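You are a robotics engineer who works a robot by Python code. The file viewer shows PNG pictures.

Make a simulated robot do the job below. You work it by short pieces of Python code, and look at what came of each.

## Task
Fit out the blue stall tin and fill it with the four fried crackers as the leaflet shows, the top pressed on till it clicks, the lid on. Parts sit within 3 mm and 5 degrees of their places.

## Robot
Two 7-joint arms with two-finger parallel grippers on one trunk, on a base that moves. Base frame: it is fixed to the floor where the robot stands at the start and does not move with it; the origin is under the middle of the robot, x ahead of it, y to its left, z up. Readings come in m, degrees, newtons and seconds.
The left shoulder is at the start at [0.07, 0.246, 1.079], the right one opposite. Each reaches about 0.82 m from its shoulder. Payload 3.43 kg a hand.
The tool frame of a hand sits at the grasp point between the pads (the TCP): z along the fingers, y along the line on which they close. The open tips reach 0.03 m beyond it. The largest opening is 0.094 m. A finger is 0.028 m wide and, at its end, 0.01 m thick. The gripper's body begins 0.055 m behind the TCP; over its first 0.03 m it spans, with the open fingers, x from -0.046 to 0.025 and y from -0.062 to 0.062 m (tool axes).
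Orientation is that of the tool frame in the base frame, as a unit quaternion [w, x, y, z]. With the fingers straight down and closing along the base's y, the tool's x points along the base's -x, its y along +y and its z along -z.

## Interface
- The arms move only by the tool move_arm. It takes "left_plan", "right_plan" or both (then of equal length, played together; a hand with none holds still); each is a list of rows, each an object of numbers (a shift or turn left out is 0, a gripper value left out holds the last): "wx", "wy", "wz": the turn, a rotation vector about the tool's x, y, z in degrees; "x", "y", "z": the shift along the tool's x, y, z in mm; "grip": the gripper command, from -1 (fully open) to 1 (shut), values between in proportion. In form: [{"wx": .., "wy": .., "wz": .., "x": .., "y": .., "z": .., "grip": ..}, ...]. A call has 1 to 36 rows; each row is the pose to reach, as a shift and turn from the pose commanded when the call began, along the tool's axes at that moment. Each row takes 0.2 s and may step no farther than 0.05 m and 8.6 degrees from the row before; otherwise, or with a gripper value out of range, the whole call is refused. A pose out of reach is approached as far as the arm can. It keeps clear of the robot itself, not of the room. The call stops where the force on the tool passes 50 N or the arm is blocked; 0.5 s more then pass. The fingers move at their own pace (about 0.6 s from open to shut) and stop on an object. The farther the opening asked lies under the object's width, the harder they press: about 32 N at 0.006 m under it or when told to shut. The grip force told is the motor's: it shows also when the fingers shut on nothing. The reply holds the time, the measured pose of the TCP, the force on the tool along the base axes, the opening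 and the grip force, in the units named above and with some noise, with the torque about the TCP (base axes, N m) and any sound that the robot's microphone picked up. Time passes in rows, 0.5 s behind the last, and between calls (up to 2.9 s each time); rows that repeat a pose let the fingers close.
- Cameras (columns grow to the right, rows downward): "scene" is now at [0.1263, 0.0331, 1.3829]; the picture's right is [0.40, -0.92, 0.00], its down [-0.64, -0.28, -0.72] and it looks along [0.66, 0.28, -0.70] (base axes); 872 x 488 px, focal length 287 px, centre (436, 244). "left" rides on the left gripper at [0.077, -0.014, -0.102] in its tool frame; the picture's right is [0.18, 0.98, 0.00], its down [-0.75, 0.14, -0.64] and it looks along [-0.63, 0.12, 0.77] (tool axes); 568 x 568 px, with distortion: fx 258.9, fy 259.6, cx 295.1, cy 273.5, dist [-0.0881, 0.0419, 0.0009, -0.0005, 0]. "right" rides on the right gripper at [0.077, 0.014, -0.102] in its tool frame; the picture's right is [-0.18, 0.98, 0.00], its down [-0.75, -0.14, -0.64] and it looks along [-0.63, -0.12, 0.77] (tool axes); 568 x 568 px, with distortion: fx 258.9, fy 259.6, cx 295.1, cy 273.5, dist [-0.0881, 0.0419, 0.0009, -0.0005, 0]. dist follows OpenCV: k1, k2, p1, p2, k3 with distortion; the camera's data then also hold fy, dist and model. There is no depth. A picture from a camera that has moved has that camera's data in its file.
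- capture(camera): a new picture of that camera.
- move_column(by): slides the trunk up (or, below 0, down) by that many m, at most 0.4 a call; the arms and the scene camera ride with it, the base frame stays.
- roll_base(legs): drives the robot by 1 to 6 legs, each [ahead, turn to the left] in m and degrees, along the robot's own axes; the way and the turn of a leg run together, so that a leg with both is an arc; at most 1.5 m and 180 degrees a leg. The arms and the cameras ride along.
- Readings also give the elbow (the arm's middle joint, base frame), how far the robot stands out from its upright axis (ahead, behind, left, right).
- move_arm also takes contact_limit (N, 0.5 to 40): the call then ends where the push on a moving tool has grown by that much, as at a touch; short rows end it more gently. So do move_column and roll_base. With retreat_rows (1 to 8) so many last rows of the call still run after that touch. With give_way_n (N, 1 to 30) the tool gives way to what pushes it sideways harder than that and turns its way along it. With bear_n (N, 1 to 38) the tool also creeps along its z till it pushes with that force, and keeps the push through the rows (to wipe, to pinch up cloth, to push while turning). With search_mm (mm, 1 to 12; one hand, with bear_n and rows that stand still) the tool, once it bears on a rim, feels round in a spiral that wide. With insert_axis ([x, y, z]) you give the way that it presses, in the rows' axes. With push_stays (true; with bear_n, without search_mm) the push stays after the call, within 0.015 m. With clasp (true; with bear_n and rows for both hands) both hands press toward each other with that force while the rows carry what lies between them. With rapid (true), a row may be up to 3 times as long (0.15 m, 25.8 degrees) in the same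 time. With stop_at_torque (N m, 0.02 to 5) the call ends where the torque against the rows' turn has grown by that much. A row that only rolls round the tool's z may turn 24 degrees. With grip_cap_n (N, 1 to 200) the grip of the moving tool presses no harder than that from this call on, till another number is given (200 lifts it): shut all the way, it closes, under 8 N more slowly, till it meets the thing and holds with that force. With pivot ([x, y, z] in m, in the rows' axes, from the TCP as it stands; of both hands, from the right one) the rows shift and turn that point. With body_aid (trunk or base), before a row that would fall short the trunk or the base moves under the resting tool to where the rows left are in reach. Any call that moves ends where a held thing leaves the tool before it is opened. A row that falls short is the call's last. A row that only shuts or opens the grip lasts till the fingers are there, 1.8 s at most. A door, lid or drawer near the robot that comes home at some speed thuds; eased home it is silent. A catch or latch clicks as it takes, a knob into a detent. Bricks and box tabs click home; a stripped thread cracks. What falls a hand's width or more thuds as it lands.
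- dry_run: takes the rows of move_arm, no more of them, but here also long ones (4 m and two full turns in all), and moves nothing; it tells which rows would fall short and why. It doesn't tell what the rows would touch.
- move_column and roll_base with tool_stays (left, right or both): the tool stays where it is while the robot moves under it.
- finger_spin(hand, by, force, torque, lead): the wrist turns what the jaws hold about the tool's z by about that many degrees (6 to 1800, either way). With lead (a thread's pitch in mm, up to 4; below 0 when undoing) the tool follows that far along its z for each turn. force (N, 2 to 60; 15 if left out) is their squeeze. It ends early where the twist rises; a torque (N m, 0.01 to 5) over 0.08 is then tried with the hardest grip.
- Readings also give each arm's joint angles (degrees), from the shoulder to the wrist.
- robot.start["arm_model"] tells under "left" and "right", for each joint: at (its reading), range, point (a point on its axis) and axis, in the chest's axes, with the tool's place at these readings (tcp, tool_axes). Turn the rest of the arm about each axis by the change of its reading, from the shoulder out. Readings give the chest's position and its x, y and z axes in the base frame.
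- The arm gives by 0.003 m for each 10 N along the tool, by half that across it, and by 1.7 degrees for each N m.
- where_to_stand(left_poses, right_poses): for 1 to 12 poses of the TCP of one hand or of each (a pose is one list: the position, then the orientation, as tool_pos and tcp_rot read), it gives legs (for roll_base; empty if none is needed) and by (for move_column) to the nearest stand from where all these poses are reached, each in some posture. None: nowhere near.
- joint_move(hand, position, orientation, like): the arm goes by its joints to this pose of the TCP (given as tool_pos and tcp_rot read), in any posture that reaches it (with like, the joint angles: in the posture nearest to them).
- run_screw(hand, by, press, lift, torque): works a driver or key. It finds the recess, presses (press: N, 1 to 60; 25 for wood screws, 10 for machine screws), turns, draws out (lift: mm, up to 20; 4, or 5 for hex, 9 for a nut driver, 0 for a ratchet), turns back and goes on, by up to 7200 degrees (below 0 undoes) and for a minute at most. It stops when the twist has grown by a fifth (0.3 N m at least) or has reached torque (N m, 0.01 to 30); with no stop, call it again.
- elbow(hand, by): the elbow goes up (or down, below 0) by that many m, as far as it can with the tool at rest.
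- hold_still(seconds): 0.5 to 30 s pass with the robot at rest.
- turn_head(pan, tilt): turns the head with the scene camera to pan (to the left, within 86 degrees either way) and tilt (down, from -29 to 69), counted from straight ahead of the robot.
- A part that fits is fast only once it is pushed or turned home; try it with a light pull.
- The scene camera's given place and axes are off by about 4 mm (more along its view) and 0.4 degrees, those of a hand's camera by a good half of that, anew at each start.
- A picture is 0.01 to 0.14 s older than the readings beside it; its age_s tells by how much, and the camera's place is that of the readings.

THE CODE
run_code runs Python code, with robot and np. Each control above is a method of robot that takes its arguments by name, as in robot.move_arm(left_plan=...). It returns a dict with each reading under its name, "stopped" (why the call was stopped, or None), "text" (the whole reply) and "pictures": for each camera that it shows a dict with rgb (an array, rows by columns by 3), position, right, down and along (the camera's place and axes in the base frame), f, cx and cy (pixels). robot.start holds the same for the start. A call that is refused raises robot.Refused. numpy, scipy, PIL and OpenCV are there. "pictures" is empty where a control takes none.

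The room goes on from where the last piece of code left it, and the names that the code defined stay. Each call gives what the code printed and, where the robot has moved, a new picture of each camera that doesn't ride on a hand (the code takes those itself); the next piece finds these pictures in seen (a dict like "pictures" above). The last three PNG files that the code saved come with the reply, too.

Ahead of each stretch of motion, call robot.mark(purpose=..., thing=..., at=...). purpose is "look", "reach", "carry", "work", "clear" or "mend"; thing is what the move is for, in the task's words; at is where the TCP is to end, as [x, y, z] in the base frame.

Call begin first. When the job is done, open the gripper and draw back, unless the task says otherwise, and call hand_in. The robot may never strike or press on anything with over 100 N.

Request:
begin()

```text
The code runs in /workdir/runs/start0.
time_s: 0.0
left_tool_pos: [0.3645, 0.2961, 1.2009]
left_tcp_rot: [0.0, -0.001, 1.0, 0.0]
left_force: [0.5, -0.6, 0.2]
left_wrist_torque: [0.03, 0.0, 0.0]
left_gripper_width: 0.0943
left_finger_force: 0.0
left_joint angles: [169.6, 57.4, 49.8, 104.2, 12.0, -145.8, 99.2]
left_elbow: [0.1213, 0.4779, 1.2464]
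right_tool_pos: [0.4886, -0.0363, 1.1679]
right_tcp_rot: [0.001, 0.0, 1.0, -0.001]
right_force: [-0.9, 0.1, 0.2]
right_wrist_torque: [0.07, 0.05, 0.03]
right_gripper_width: 0.0936
right_finger_force: 0.2
right_joint angles: [142.1, 10.8, 61.7, 70.6, 102.2, 118.4, -170.6]
right_elbow: [0.2618, -0.2752, 1.299]
trunk travel left (down, up): [-0.659, 0.181]
robot x, y, heading: [0.0004, -0.0018, 0.2]
stands out: [0.543, 0.272, 0.556, 0.353]
chest position: [-0.0004, 0.001, 1.0786]
chest axes: [[1.0, 0.0, -0.0001], [0.0, 1.0, -0.0001], [0.0001, 0.0001, 1.0]]
head pan, tilt: [23.4, 44.1]
at 0 s; pictures: scene
```

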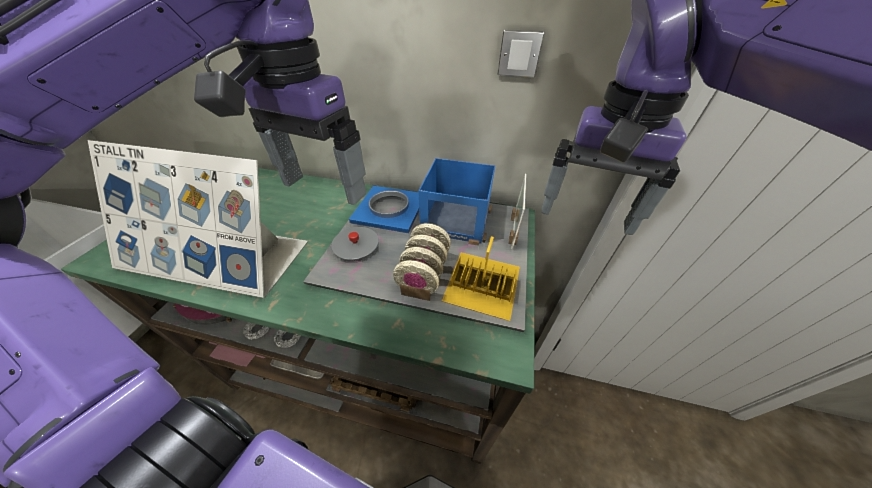

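```python
from PIL import Image
import cv2, os
print(robot.start.keys())
for k,v in robot.start.items():
    if k not in('pictures','text'): print(k,v)
p=robot.start['pictures']['scene']
print({k:v for k,v in p.items() if k!='rgb'})
def crop(p,box,s,name):
    im=Image.fromarray(p['rgb'] if isinstance(p,dict) else p).crop(box)
    im=im.resize((im.width*s,im.height*s),Image.BICUBIC); im.save(name)
crop(p,(80,130,280,305),6,'leaf.png')
L=robot.capture(camera='left'); R=robot.capture(camera='right')
print(L.keys())
Image.fromarray(np.hstack([L['pictures']['left']['rgb'],R['pictures']['right']['rgb']])).save('hands.png')
print({k:v for k,v in L['pictures']['left'].items() if k!='rgb'})
crop(p,(300,140,560,340),5,'parts.png')
```

```text
dict_keys(['stopped', 'text', 'time_s', 'left_tool_pos', 'left_tcp_rot', 'left_force', 'left_wrist_torque', 'left_gripper_width', 'left_finger_force', 'left_joint angles', 'left_elbow', 'right_tool_pos', 'right_tcp_rot', 'right_force', 'right_wrist_torque', 'right_gripper_width', 'right_finger_force', 'right_joint angles', 'right_elbow', 'trunk travel left (down, up)', 'robot x, y, heading', 'stands out', 'chest position', 'chest axes', 'head pan, tilt', 'pictures', 'arm_model'])
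stopped None
time_s 0.0
left_tool_pos [0.3645, 0.2961, 1.2009]
left_tcp_rot [0.0, -0.001, 1.0, 0.0]
left_force [0.5, -0.6, 0.2]
left_wrist_torque [0.03, 0.0, 0.0]
left_gripper_width 0.0943
left_finger_force 0.0
left_joint angles [169.6, 57.4, 49.8, 104.2, 12.0, -145.8, 99.2]
left_elbow [0.1213, 0.4779, 1.2464]
right_tool_pos [0.4886, -0.0363, 1.1679]
right_tcp_rot [0.001, 0.0, 1.0, -0.001]
right_force [-0.9, 0.1, 0.2]
right_wrist_torque [0.07, 0.05, 0.03]
right_gripper_width 0.0936
right_finger_force 0.2
right_joint angles [142.1, 10.8, 61.7, 70.6, 102.2, 118.4, -170.6]
right_elbow [0.2618, -0.2752, 1.299]
trunk travel left (down, up) [-0.659, 0.181]
robot x, y, heading [0.0004, -0.0018, 0.2]
stands out [0.543, 0.272, 0.556, 0.353]
chest position [-0.0004, 0.001, 1.0786]
chest axes [[1.0, 0.0, -0.0001], [0.0, 1.0, -0.0001], [0.0001, 0.0001, 1.0]]
head pan, tilt [23.4, 44.1]
arm_model {'left': {'at': [169.6, 57.36, 49.83, 104.16, 12.02, -145.81, 99.18], 'range': [[-66.0, 170.0], [-23.0, 147.0], [-147.0, 147.0], [2.0, 144.0], [-164.0, 164.0], [-164.0, 164.0], [-172.0, 172.0]], 'point': [[0.0699, 0.1769, 0.0001], [0.0699, 0.2461, 0.0001], [0.0783, 0.3193, 0.0462], [0.1203, 0.4777, 0.1691], [0.2039, 0.4341, 0.2278], [0.364, 0.2963, 0.3121], [0.3641, 0.2963, 0.2571]], 'axis': [[0.0, -1.0, -0.0001], [-0.9836, 0.0, 0.1804], [-0.0973, -0.842, -0.5306], [0.6536, 0.348, -0.6721], [-0.7039, 0.6057, -0.3709], [-0.8555, 0.1373, 0.4993], [-0.001, 0.0002, 1.0]], 'slides': [False, False, False, False, False, False, False], 'tcp': [0.3642, 0.2963, 0.1221], 'tool_axes': [[-1.0, -0.0011, -0.001], [-0.0011, 1.0, -0.0002], [0.001, -0.0002, -1.0]]}, 'right': {'at': [142.15, 10.77, 61.74, 70.56, 102.18, 118.37, -170.56], 'range': [[-66.0, 170.0], [-23.0, 147.0], [-147.0, 147.0], [2.0, 144.0],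 [-164.0, 164.0], [-164.0, 164.0], [-172.0, 172.0]], 'point': [[0.0699, -0.1772, 0.0001], [0.0699, -0.2464, 0.0], [0.1222, -0.2627, 0.0674], [0.2585, -0.2749, 0.2199], [0.34, -0.208, 0.2546], [0.4875, -0.0366, 0.279], [0.4875, -0.0365, 0.224]], 'axis': [[0.0, -1.0, -0.0001], [0.7897, 0.0001, -0.6135], [0.6027, -0.187, 0.7757], [-0.6413, 0.465, 0.6104], [0.6484, 0.7538, 0.107], [-0.1401, 0.855, -0.4993], [0.0002, 0.001, -1.0]], 'slides': [False, False, False, False, False, False, False], 'tcp': [0.4875, -0.0364, 0.089], 'tool_axes': [[-1.0, 0.002, -0.0002], [0.002, 1.0, 0.001], [0.0002, 0.001, -1.0]]}}
{'position': array([0.1263, 0.0331, 1.3829]), 'right': array([ 3.970e-01, -9.178e-01,  1.000e-04]), 'down': array([-0.639 , -0.2764, -0.7178]), 'along': array([ 0.6589,  0.2849, -0.6962]), 'f': 286.6, 'cx': 436.0, 'cy': 244.0, 'age_s': 0.036}
dict_keys(['stopped', 'text', 'taken', 'pictures'])
{'position': array([0.2875, 0.2824, 1.3036]), 'right': array([-1.864e-01,  9.825e-01, -6.000e-04]), 'down': array([0.7531, 0.1433, 0.6422]), 'along': array([ 0.631 ,  0.1192, -0.7666]), 'f': 258.9, 'cx': 295.1, 'cy': 273.5, 'fy': 259.6, 'dist': array([-0.0881,  0.0419,  0.0009, -0.0005,  0.    ]), 'model': 'radial', 'age_s': 0.047}
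at 0 s; pictures: leaf.png, hands.png, parts.png
```

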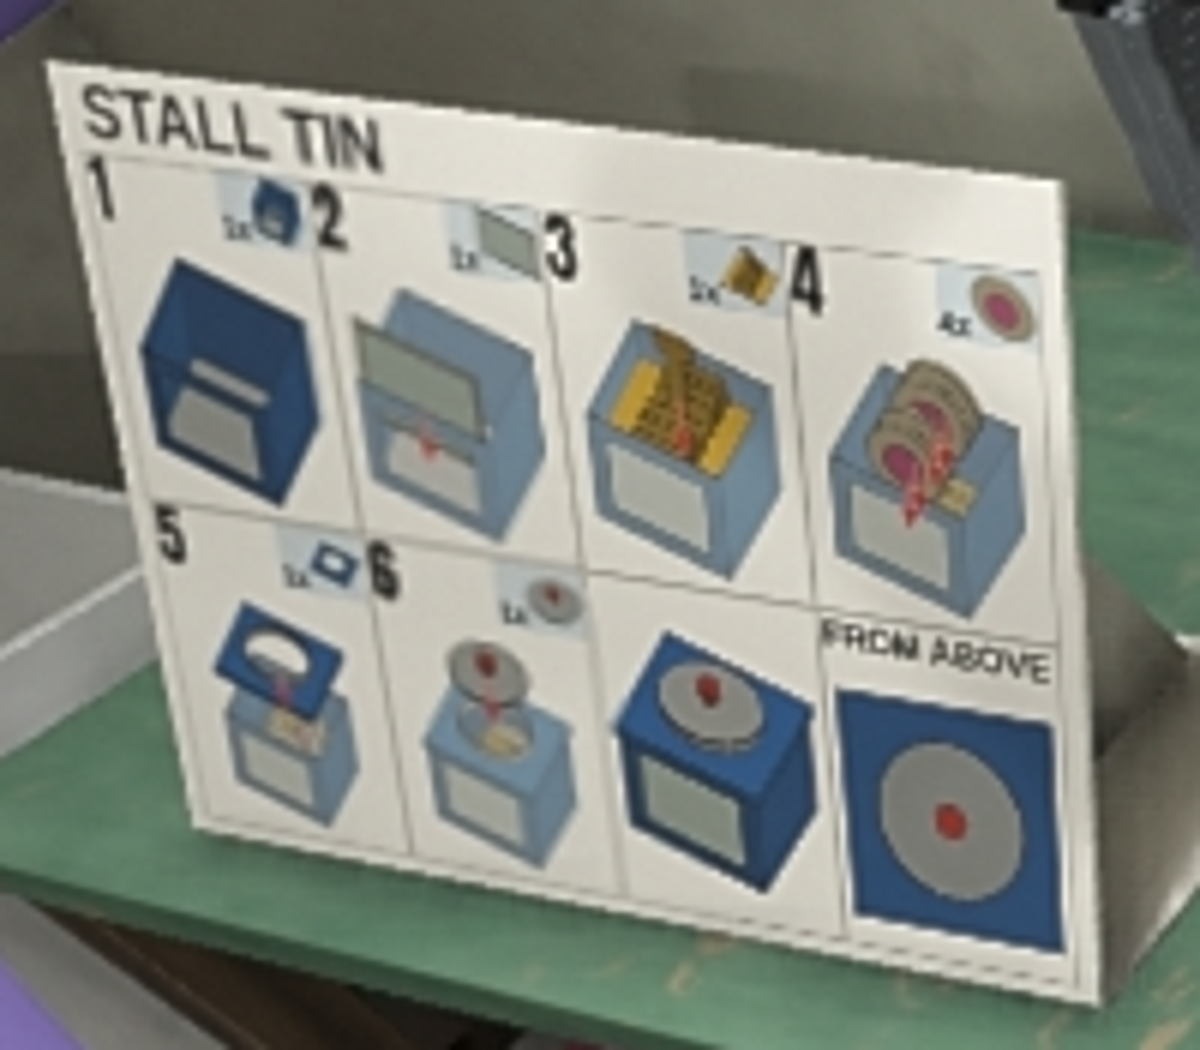

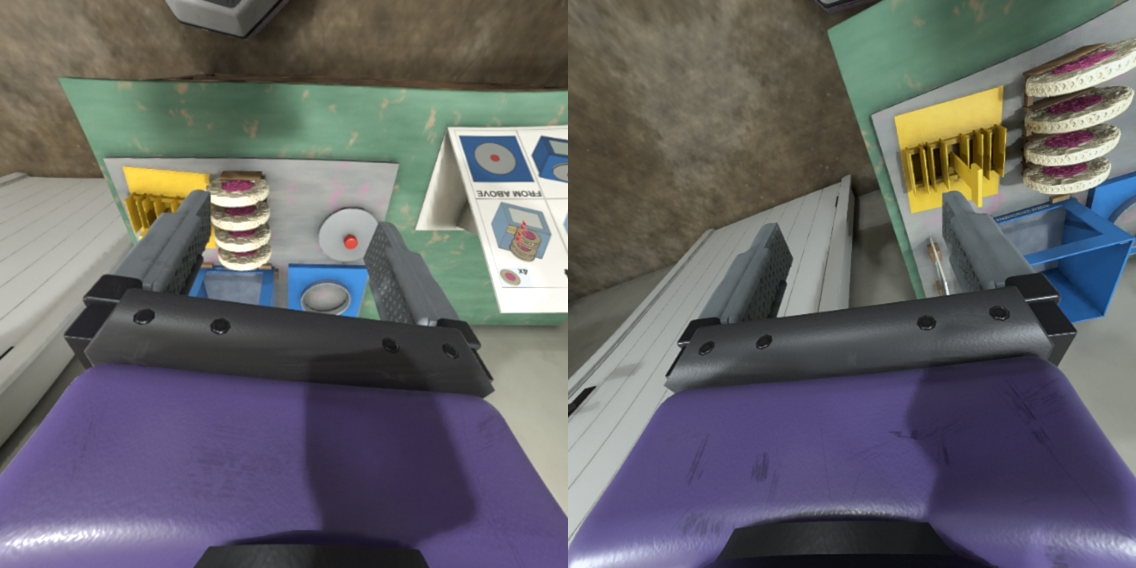

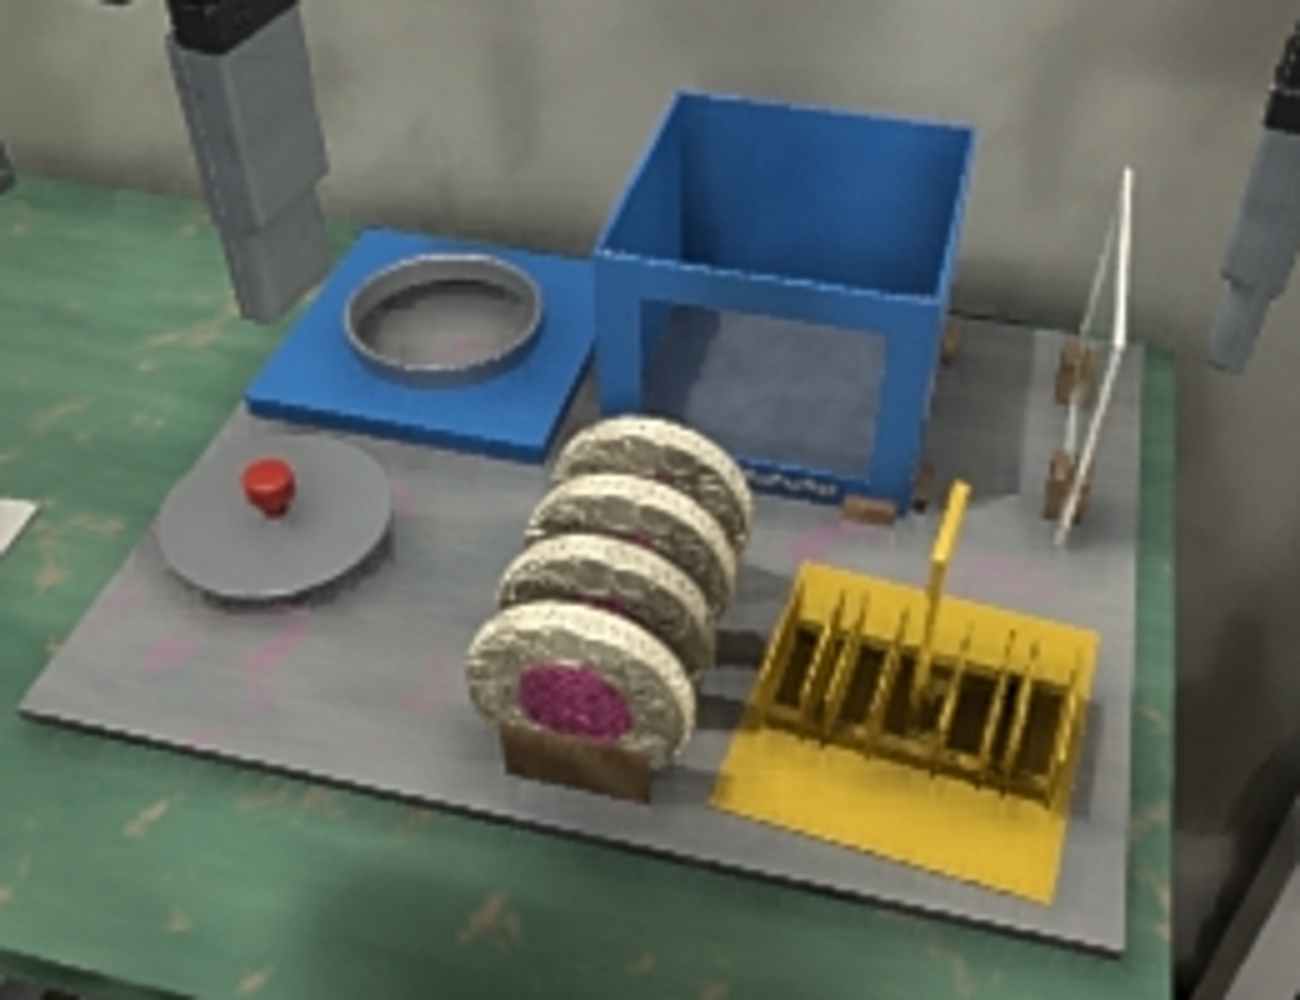

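```python
def cap(cam,n=4):
    ps=[robot.capture(camera=cam)['pictures'][cam] for i in range(n)]
    p=dict(ps[-1]); p['rgb']=np.mean([q['rgb'].astype(float) for q in ps],0).round().astype(np.uint8)
    for k in('position','right','down','along'): p[k]=np.mean([q[k] for q in ps],0)
    return p
def Kd(p):
    K=np.array([[p['f'],0,p['cx']],[0,p.get('fy',p['f']),p['cy']],[0,0,1.]]); d=np.array(p.get('dist',np.zeros(5)),float); return K,d
def Rc(p): return np.array([p['right'],p['down'],p['along']])
def ray(p,uv):
    K,d=Kd(p); x=cv2.undistortPointsIter(np.array(uv,float).reshape(-1,1,2),K,d,None,None,(3,50,1e-9)).reshape(2)
    v=Rc(p).T@np.array([x[0],x[1],1.]); return v/np.linalg.norm(v)
def proj(p,X):
    K,d=Kd(p); X=np.array(X,float).reshape(-1,3); Y=(X-p['position'])@Rc(p).T
    return cv2.projectPoints(Y,np.zeros(3),np.zeros(3),K,d)[0].reshape(-1,2)
def onz(p,uv,z):
    v=ray(p,uv); return p['position']+v*(z-p['position'][2])/v[2]
def tri(obs):
    A=np.zeros((3,3));b=np.zeros(3)
    for p,uv in obs:
        v=ray(p,uv);M=np.eye(3)-np.outer(v,v);A+=M;b+=M@p['position']
    X=np.linalg.solve(A,b)
    return X,[float(np.linalg.norm(proj(p,X)[0]-uv).round(2)) for p,uv in obs]
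from PIL import ImageDraw
def crop(p,box,s,name,grid=10,pts=None,lines=None,gain=1):
    a=p['rgb'] if isinstance(p,dict) else p
    if gain!=1: a=(255*(a/255.)**(1/gain)).astype(np.uint8)
    im=Image.fromarray(a).crop(box)
    im=im.resize((im.width*s,im.height*s),Image.BICUBIC); d=ImageDraw.Draw(im)
    f=lambda u,v:((u-box[0]+.5)*s,(v-box[1]+.5)*s)
    if grid:
        for u in range(-(-box[0]//grid)*grid,box[2],grid):
            x=f(u,0)[0]; d.line([(x,0),(x,8)],fill=(255,255,0)); d.text((x+2,8),str(u),fill=(255,255,0))
            for v in range(-(-box[1]//grid)*grid,box[3],grid):
                y=f(0,v)[1]; d.ellipse([x-1,y-1,x+1,y+1],fill=(255,0,0))
        for v in range(-(-box[1]//grid)*grid,box[3],grid):
            y=f(0,v)[1]; d.line([(0,y),(8,y)],fill=(255,255,0)); d.text((10,y-5),str(v),fill=(255,255,0))
    if pts is not None:
        for u,v in proj(p,pts):
            x,y=f(u,v); d.ellipse([x-3,y-3,x+3,y+3],outline=(0,255,0))
    if lines is not None:
        for l in lines:
            l=np.array(l,float); l=np.vstack([np.linspace(l[i],l[i+1],8) for i in range(len(l)-1)])
            d.line([f(u,v) for u,v in proj(p,l)],fill=(0,255,0))
    im.save(name)
np.set_printoptions(precision=4,suppress=True,linewidth=150)
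S0=cap('scene',8);L0=cap('left',8);R0=cap('right',8)
crop(L0,(90,140,410,330),5,'a.png',20)
crop(R0,(290,20,568,330),4,'b.png',20)
# leaflet
src=np.float32([(88,140.3),(256.7,160.5),(263,296.7),(112,267.7)])
H=cv2.getPerspectiveTransform(src,np.float32([(0,0),(1500,0),(1500,1060),(0,1060)]))
Image.fromarray(cv2.warpPerspective(S0['rgb'],H,(1500,1060),flags=cv2.INTER_LANCZOS4)).save('c.png')
```

```text
at 0 s; pictures: a.png, b.png, c.png
```

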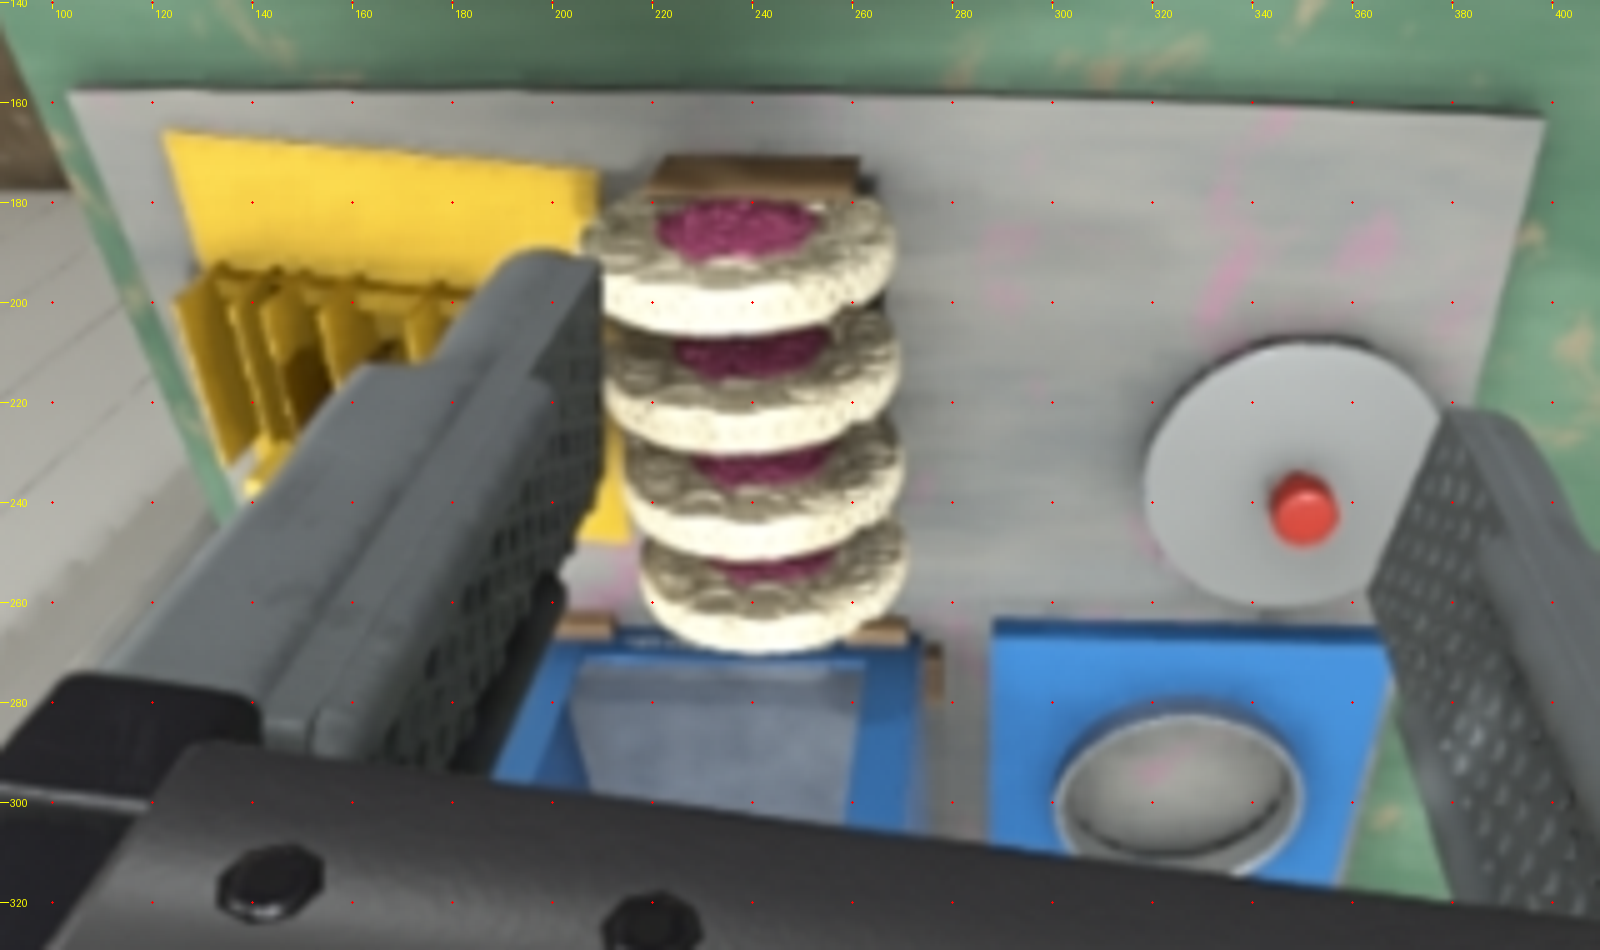

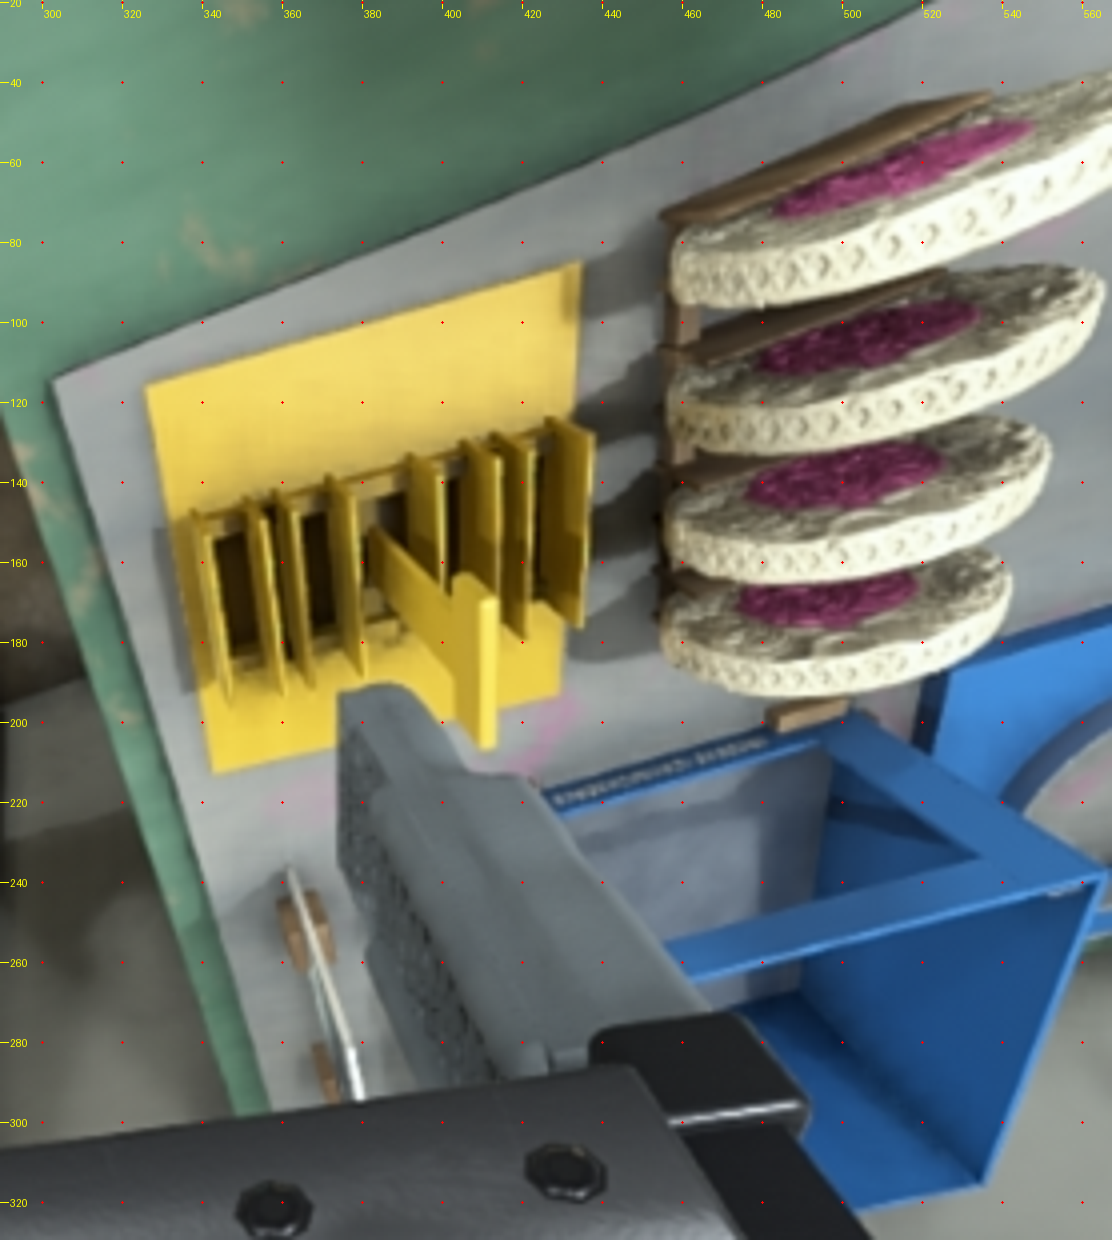

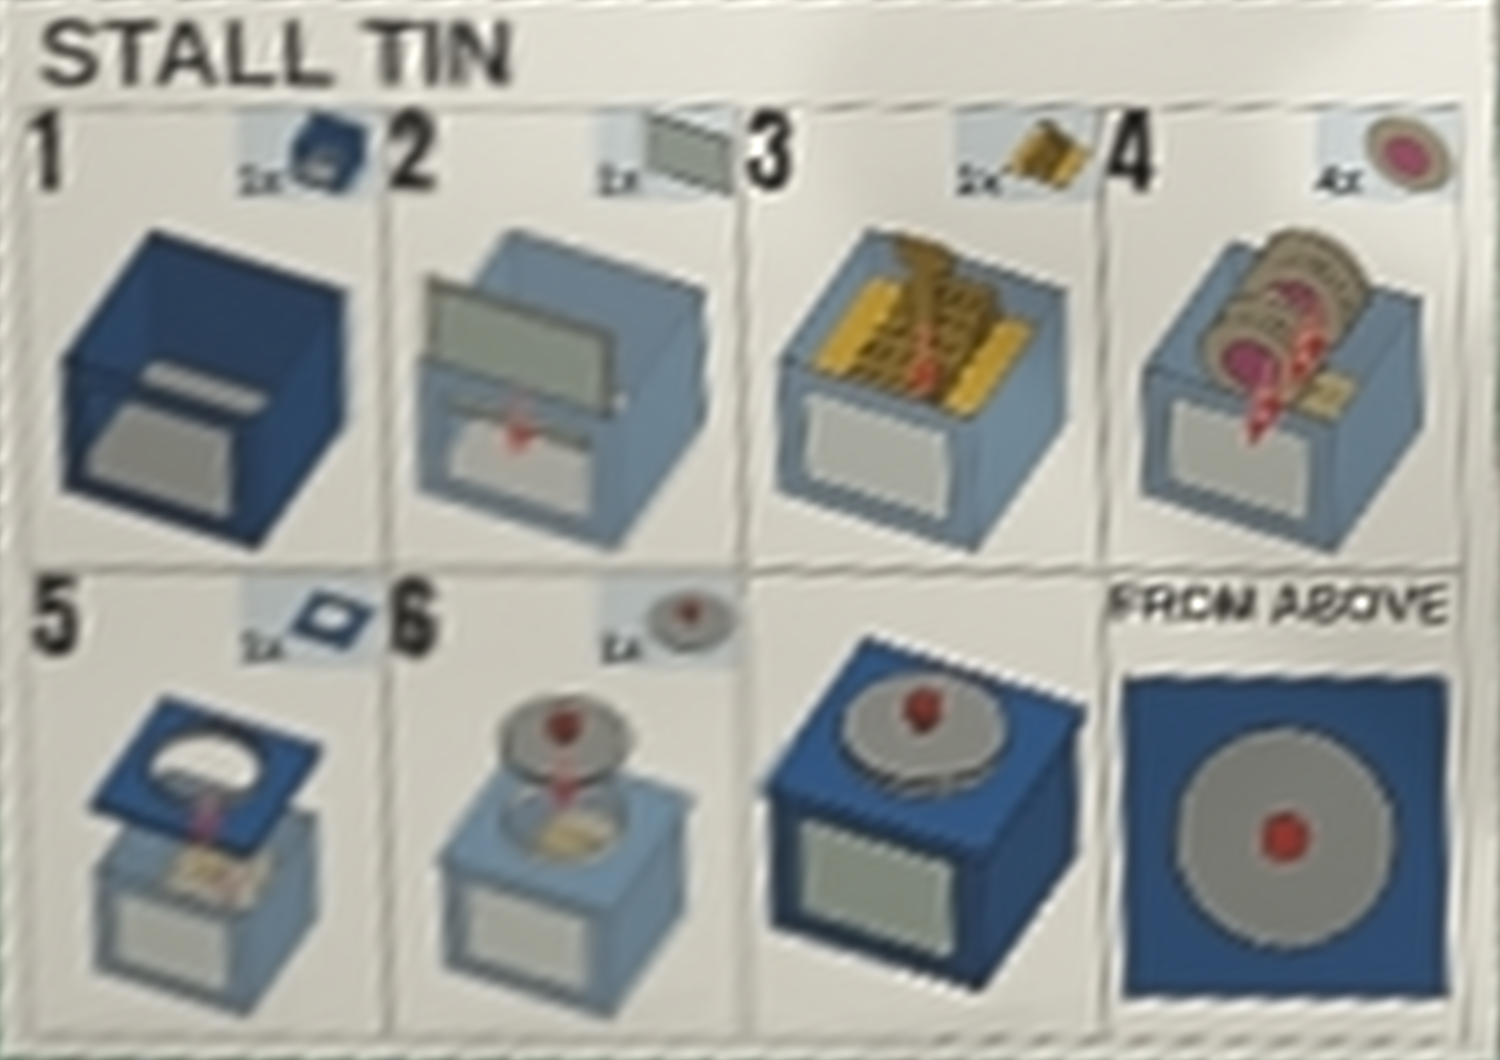

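```python
crop(np.ascontiguousarray(L0['rgb'][::-1,::-1]),(0,240,160,450),6,'a.png',0)
crop(S0,(410,150,540,260),11,'b.png',10)
crop(S0,(385,215,540,335),10,'c.png',10)
```

```text
at 0 s; pictures: a.png, b.png, c.png
```

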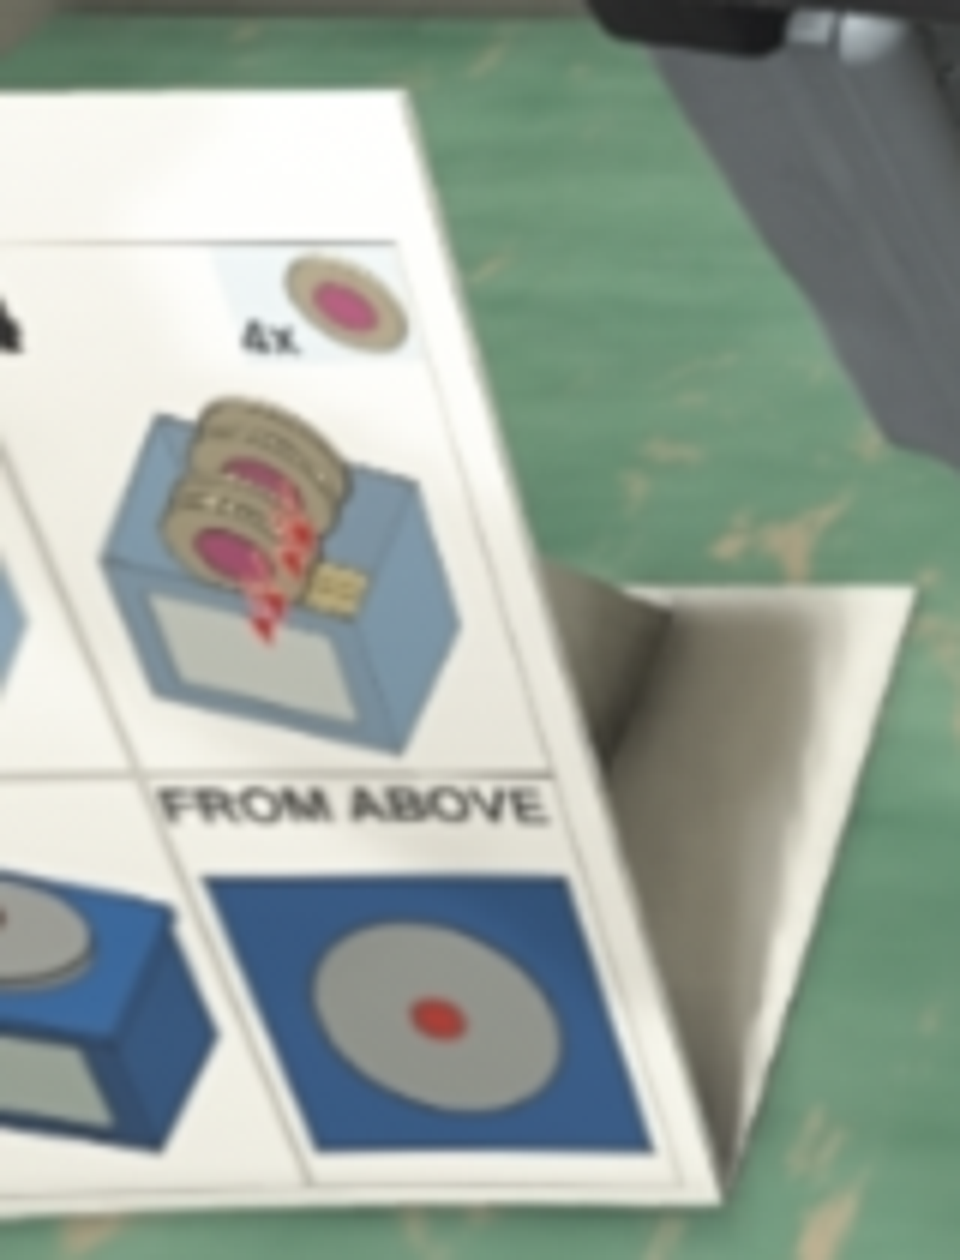

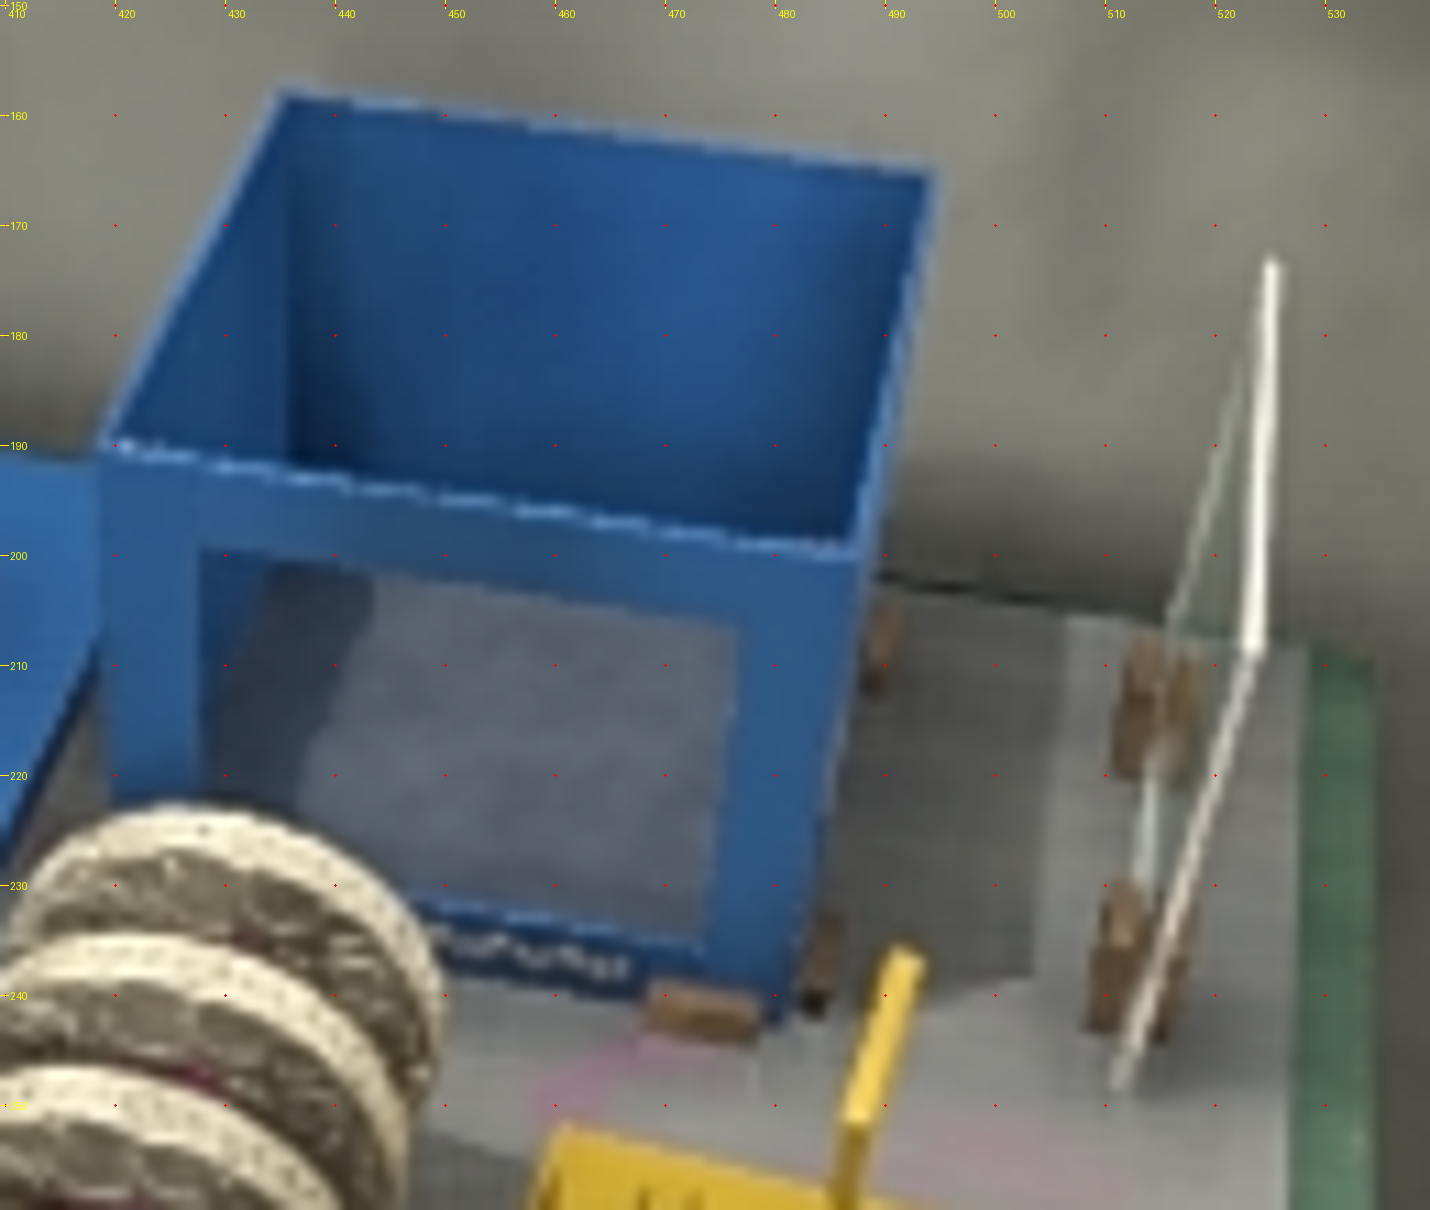

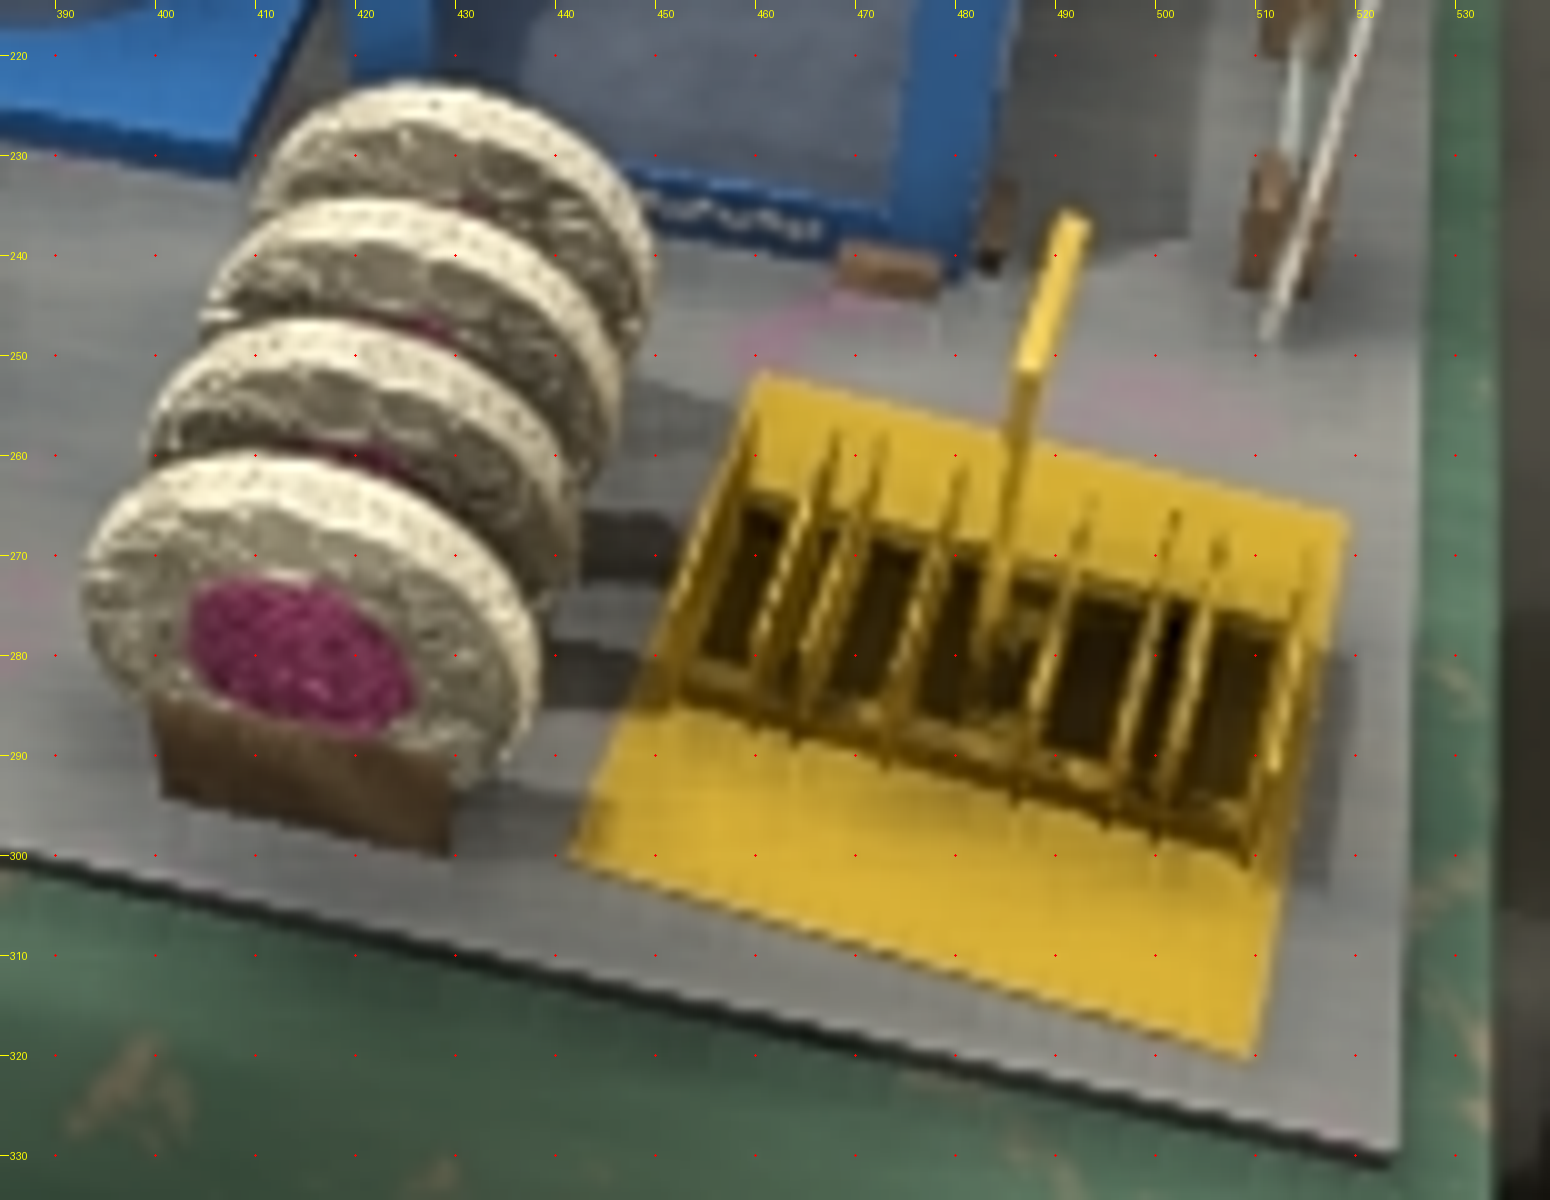

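```python
P={'boardFR':[(S0,(524,329.5)),(L0,(103,158)),(R0,(302,114.5))],
'boardFL':[(S0,(303.7,281.3)),(L0,(398.5,163.5))],
'rackFR':[(S0,(509.5,320.5)),(L0,(122,165.5)),(R0,(325.5,116))],
'rackFL':[(S0,(441,300.3)),(L0,(209.5,173.7)),(R0,(435,84.5))],
'rackBL':[(S0,(460,251.3)),(L0,(215.5,248)),(R0,(429.5,192.7))],
'rackBR':[(S0,(519.5,266.3)),(R0,(343,212.5))],
'tinFL':[(S0,(418.3,190)),(R0,(566,238))],
'tinBL':[(S0,(434.7,157.5)),(R0,(536,316))],
'hF':[(S0,(487.2,251.5)),(R0,(411.5,169))],
'hB':[(S0,(492.2,236)),(R0,(411.5,206.5))],
'paneFb':[(S0,(511,248.5)),(R0,(361.5,236.5))],
'paneFt':[(S0,(523.5,209)),(R0,(377,282))],
'knob':[(S0,(353.3,236)),(L0,(350.5,242.5))],
'topFR':[(S0,(408.3,229)),(L0,(288,267.5))],
}
for k,v in P.items(): print(k,*tri(v))
crop(S0,(320,175,430,270),12,'a.png',10)
crop(R0,(470,190,568,330),9,'b.png',10,gain=1.3)
```

```text
boardFR [ 0.4688 -0.0172  0.8532] [2.26, 1.25, 2.68]
boardFL [0.3829 0.4747 0.8651] [0.43, 0.61]
rackFR [0.4756 0.0146 0.8561] [2.15, 1.58, 2.66]
rackFL [0.4651 0.1643 0.854 ] [2.07, 1.16, 3.06]
rackBL [0.6197 0.1758 0.8575] [2.06, 0.95, 2.5]
rackBR [0.633  0.0273 0.8556] [1.34, 1.81]
tinFL [0.6554 0.3082 0.9858] [1.46, 3.16]
tinBL [0.8264 0.3396 0.9842] [1.21, 2.24]
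hF [0.5281 0.0946 0.9775] [1.68, 2.99]
hB [0.5746 0.0977 0.9788] [1.46, 2.52]
paneFb [0.6964 0.0605 0.8449] [1.39, 1.89]
paneFt [0.693  0.0564 0.979 ] [1.16, 1.81]
knob [0.5285 0.4328 0.8982] [0.25, 0.35]
topFR [0.6259 0.3305 0.8781] [0.45, 0.59]
at 0 s; pictures: a.png, b.png
```

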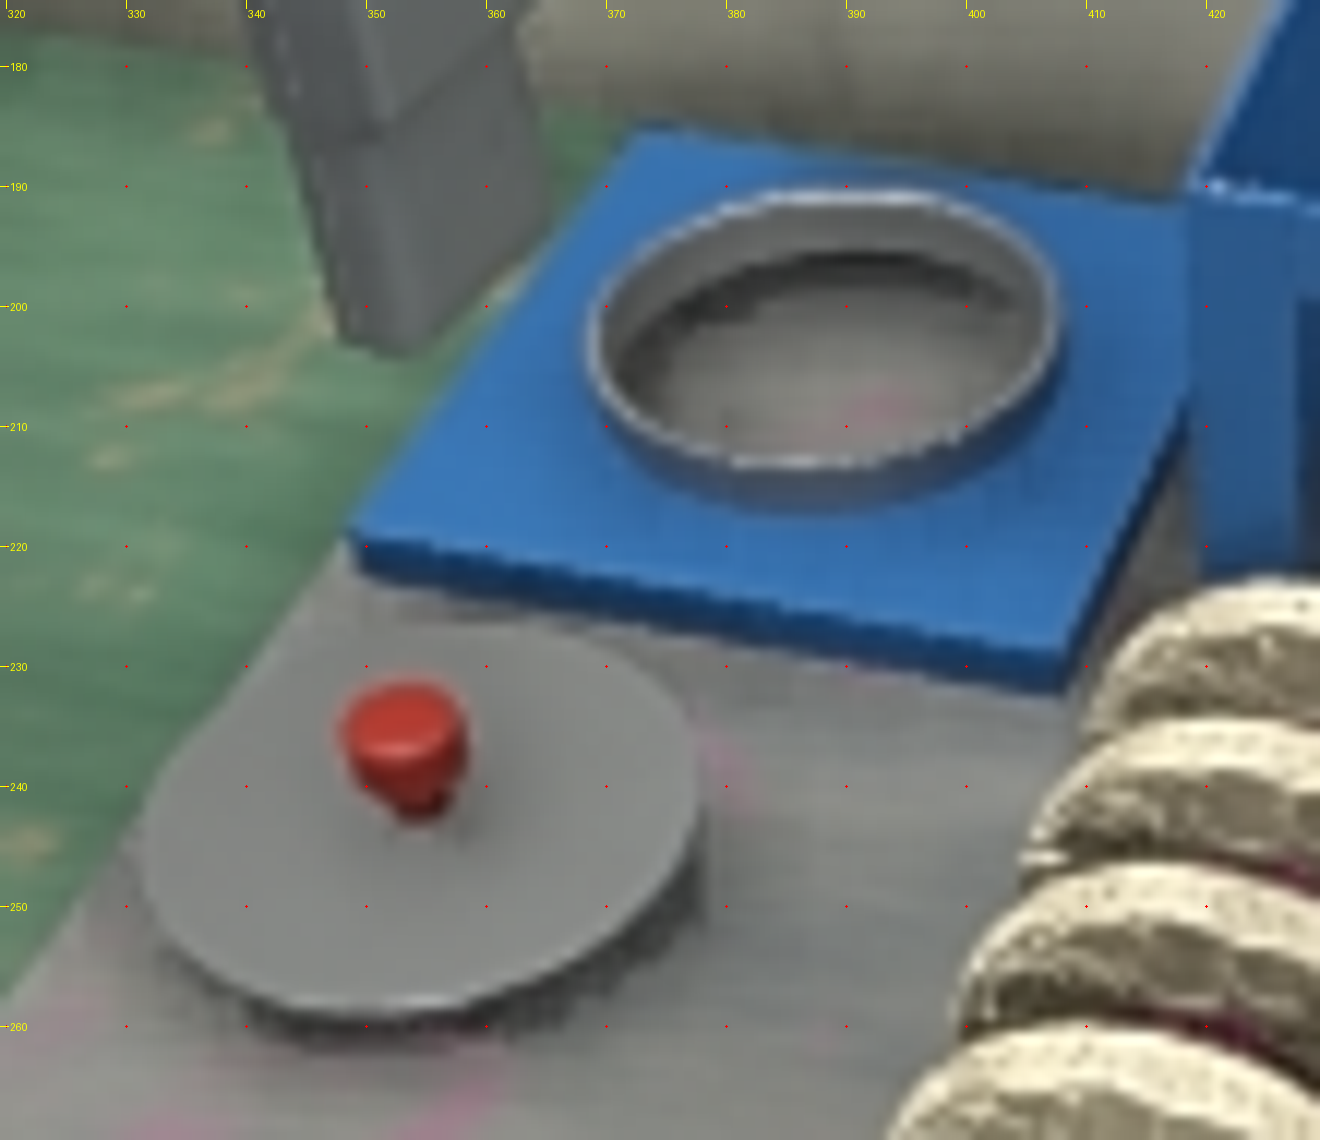

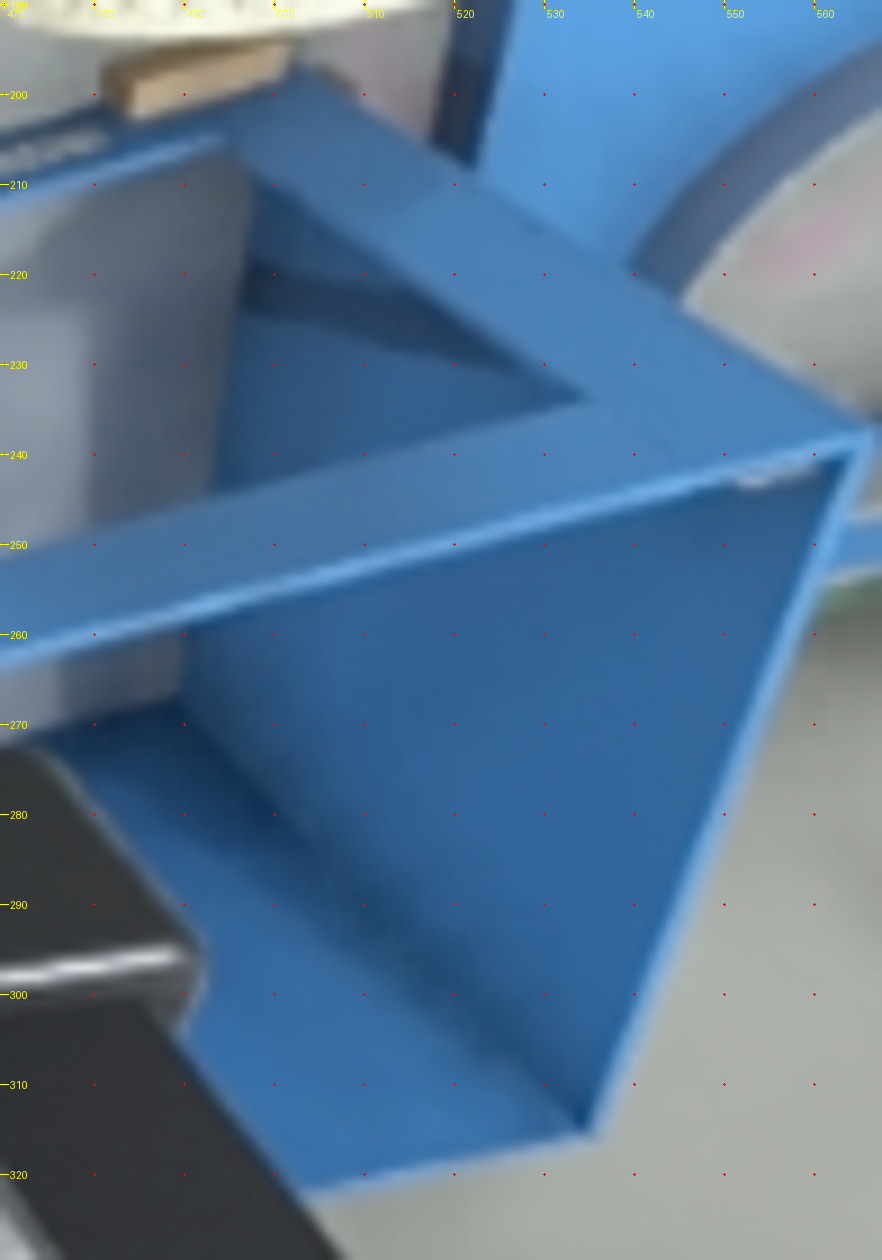

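```python
from scipy.spatial.transform import Rotation as Rot
from scipy.optimize import least_squares
print('table FR',tri([(S0,(533,388)),(L0,(60,78)),(R0,(260,28))]))
for n,uv in dict(tFR=(533,388),tFL=(62,270),tBR=(534.5,210),tB=(300,173)).items(): print(n,onz(S0,uv,0.85))
for n,uv in dict(base=(428,477),base2=(410,487),base3=(447,487),leg=(478,463),door1=(538,370),door2=(740,420)).items(): print(n,onz(S0,uv,0.0),onz(S0,uv,0.25))
print('base',tri([(S0,(428,477)),(L0,(243,38))]))
def Rdown(yaw):
    # fingers down; yaw 0: closing along base y, camera on the -x side
    return Rot.from_euler('z',yaw,degrees=True).as_matrix()@np.diag([-1.,1,-1])
def quat(Rm):
    q=Rot.from_matrix(Rm).as_quat(); return [float(q[3]),float(q[0]),float(q[1]),float(q[2])]
def q2R(q): return Rot.from_quat([q[1],q[2],q[3],q[0]]).as_matrix()
def pose(p,Rm): return [float(x) for x in p]+quat(Rm)
for yaw in (100,-80):
    ps=[pose([0.765,0.07,0.985],Rdown(10)),pose([0.675,0.225,1.14],Rdown(yaw)),pose([0.675,0.225,1.0],Rdown(yaw)),pose([0.55,0.095,0.98],Rdown(5)),pose([0.81,0.25,0.98],Rdown(yaw)),pose([0.81,0.25,1.12],Rdown(yaw)),pose([0.47,0.22,0.97],Rdown(yaw))]
    print(yaw,robot.where_to_stand(left_poses=ps)['text'])
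    print(yaw,robot.where_to_stand(right_poses=ps)['text'])
crop(L0,(0,0,568,200),3,'a.png',20,gain=1.5)
crop(S0,(200,330,600,488),4,'b.png',20,gain=1.8)
```

```text
table FR (array([ 0.3682, -0.0538,  0.8395]), [1.57, 1.63, 1.94])
tFR [ 0.3644 -0.0499  0.85  ]
tFL [0.1843 1.0531 0.85  ]
tBR [0.8861 0.0351 0.85  ]
tB [0.7727 0.844  0.85  ]
base [0.265  0.1258 0.    ] [0.2399 0.1091 0.25  ]
base2 [0.2122 0.1749 0.    ] [0.1967 0.1493 0.25  ]
base3 [0.2666 0.0493 0.    ] [0.2412 0.0464 0.25  ]
leg [ 0.3805 -0.0345  0.    ] [ 0.3346 -0.0222  0.25  ]
door1 [ 0.8361 -0.1901  0.    ] [ 0.7077 -0.1497  0.25  ]
door2 [ 0.9627 -1.011   0.    ] [ 0.8115 -0.8222  0.25  ]
base (array([0.2464, 0.1087, 0.2228]), [1.55, 1.62])
100 legs: [[0.0, -39.8], [0.5858, 0.0], [0.0, 24.8]]
by: 0.1
100 legs: [[0.0, -39.8], [0.5858, 0.0], [0.0, 129.8]]
by: 0.1
-80 legs: [[0.0, -39.8], [0.5858, 0.0], [0.0, 24.8]]
by: 0.1
-80 legs: [[0.0, -39.8], [0.5858, 0.0], [0.0, 129.8]]
by: 0.1
at 0 s; pictures: scene, a.png, b.png
```

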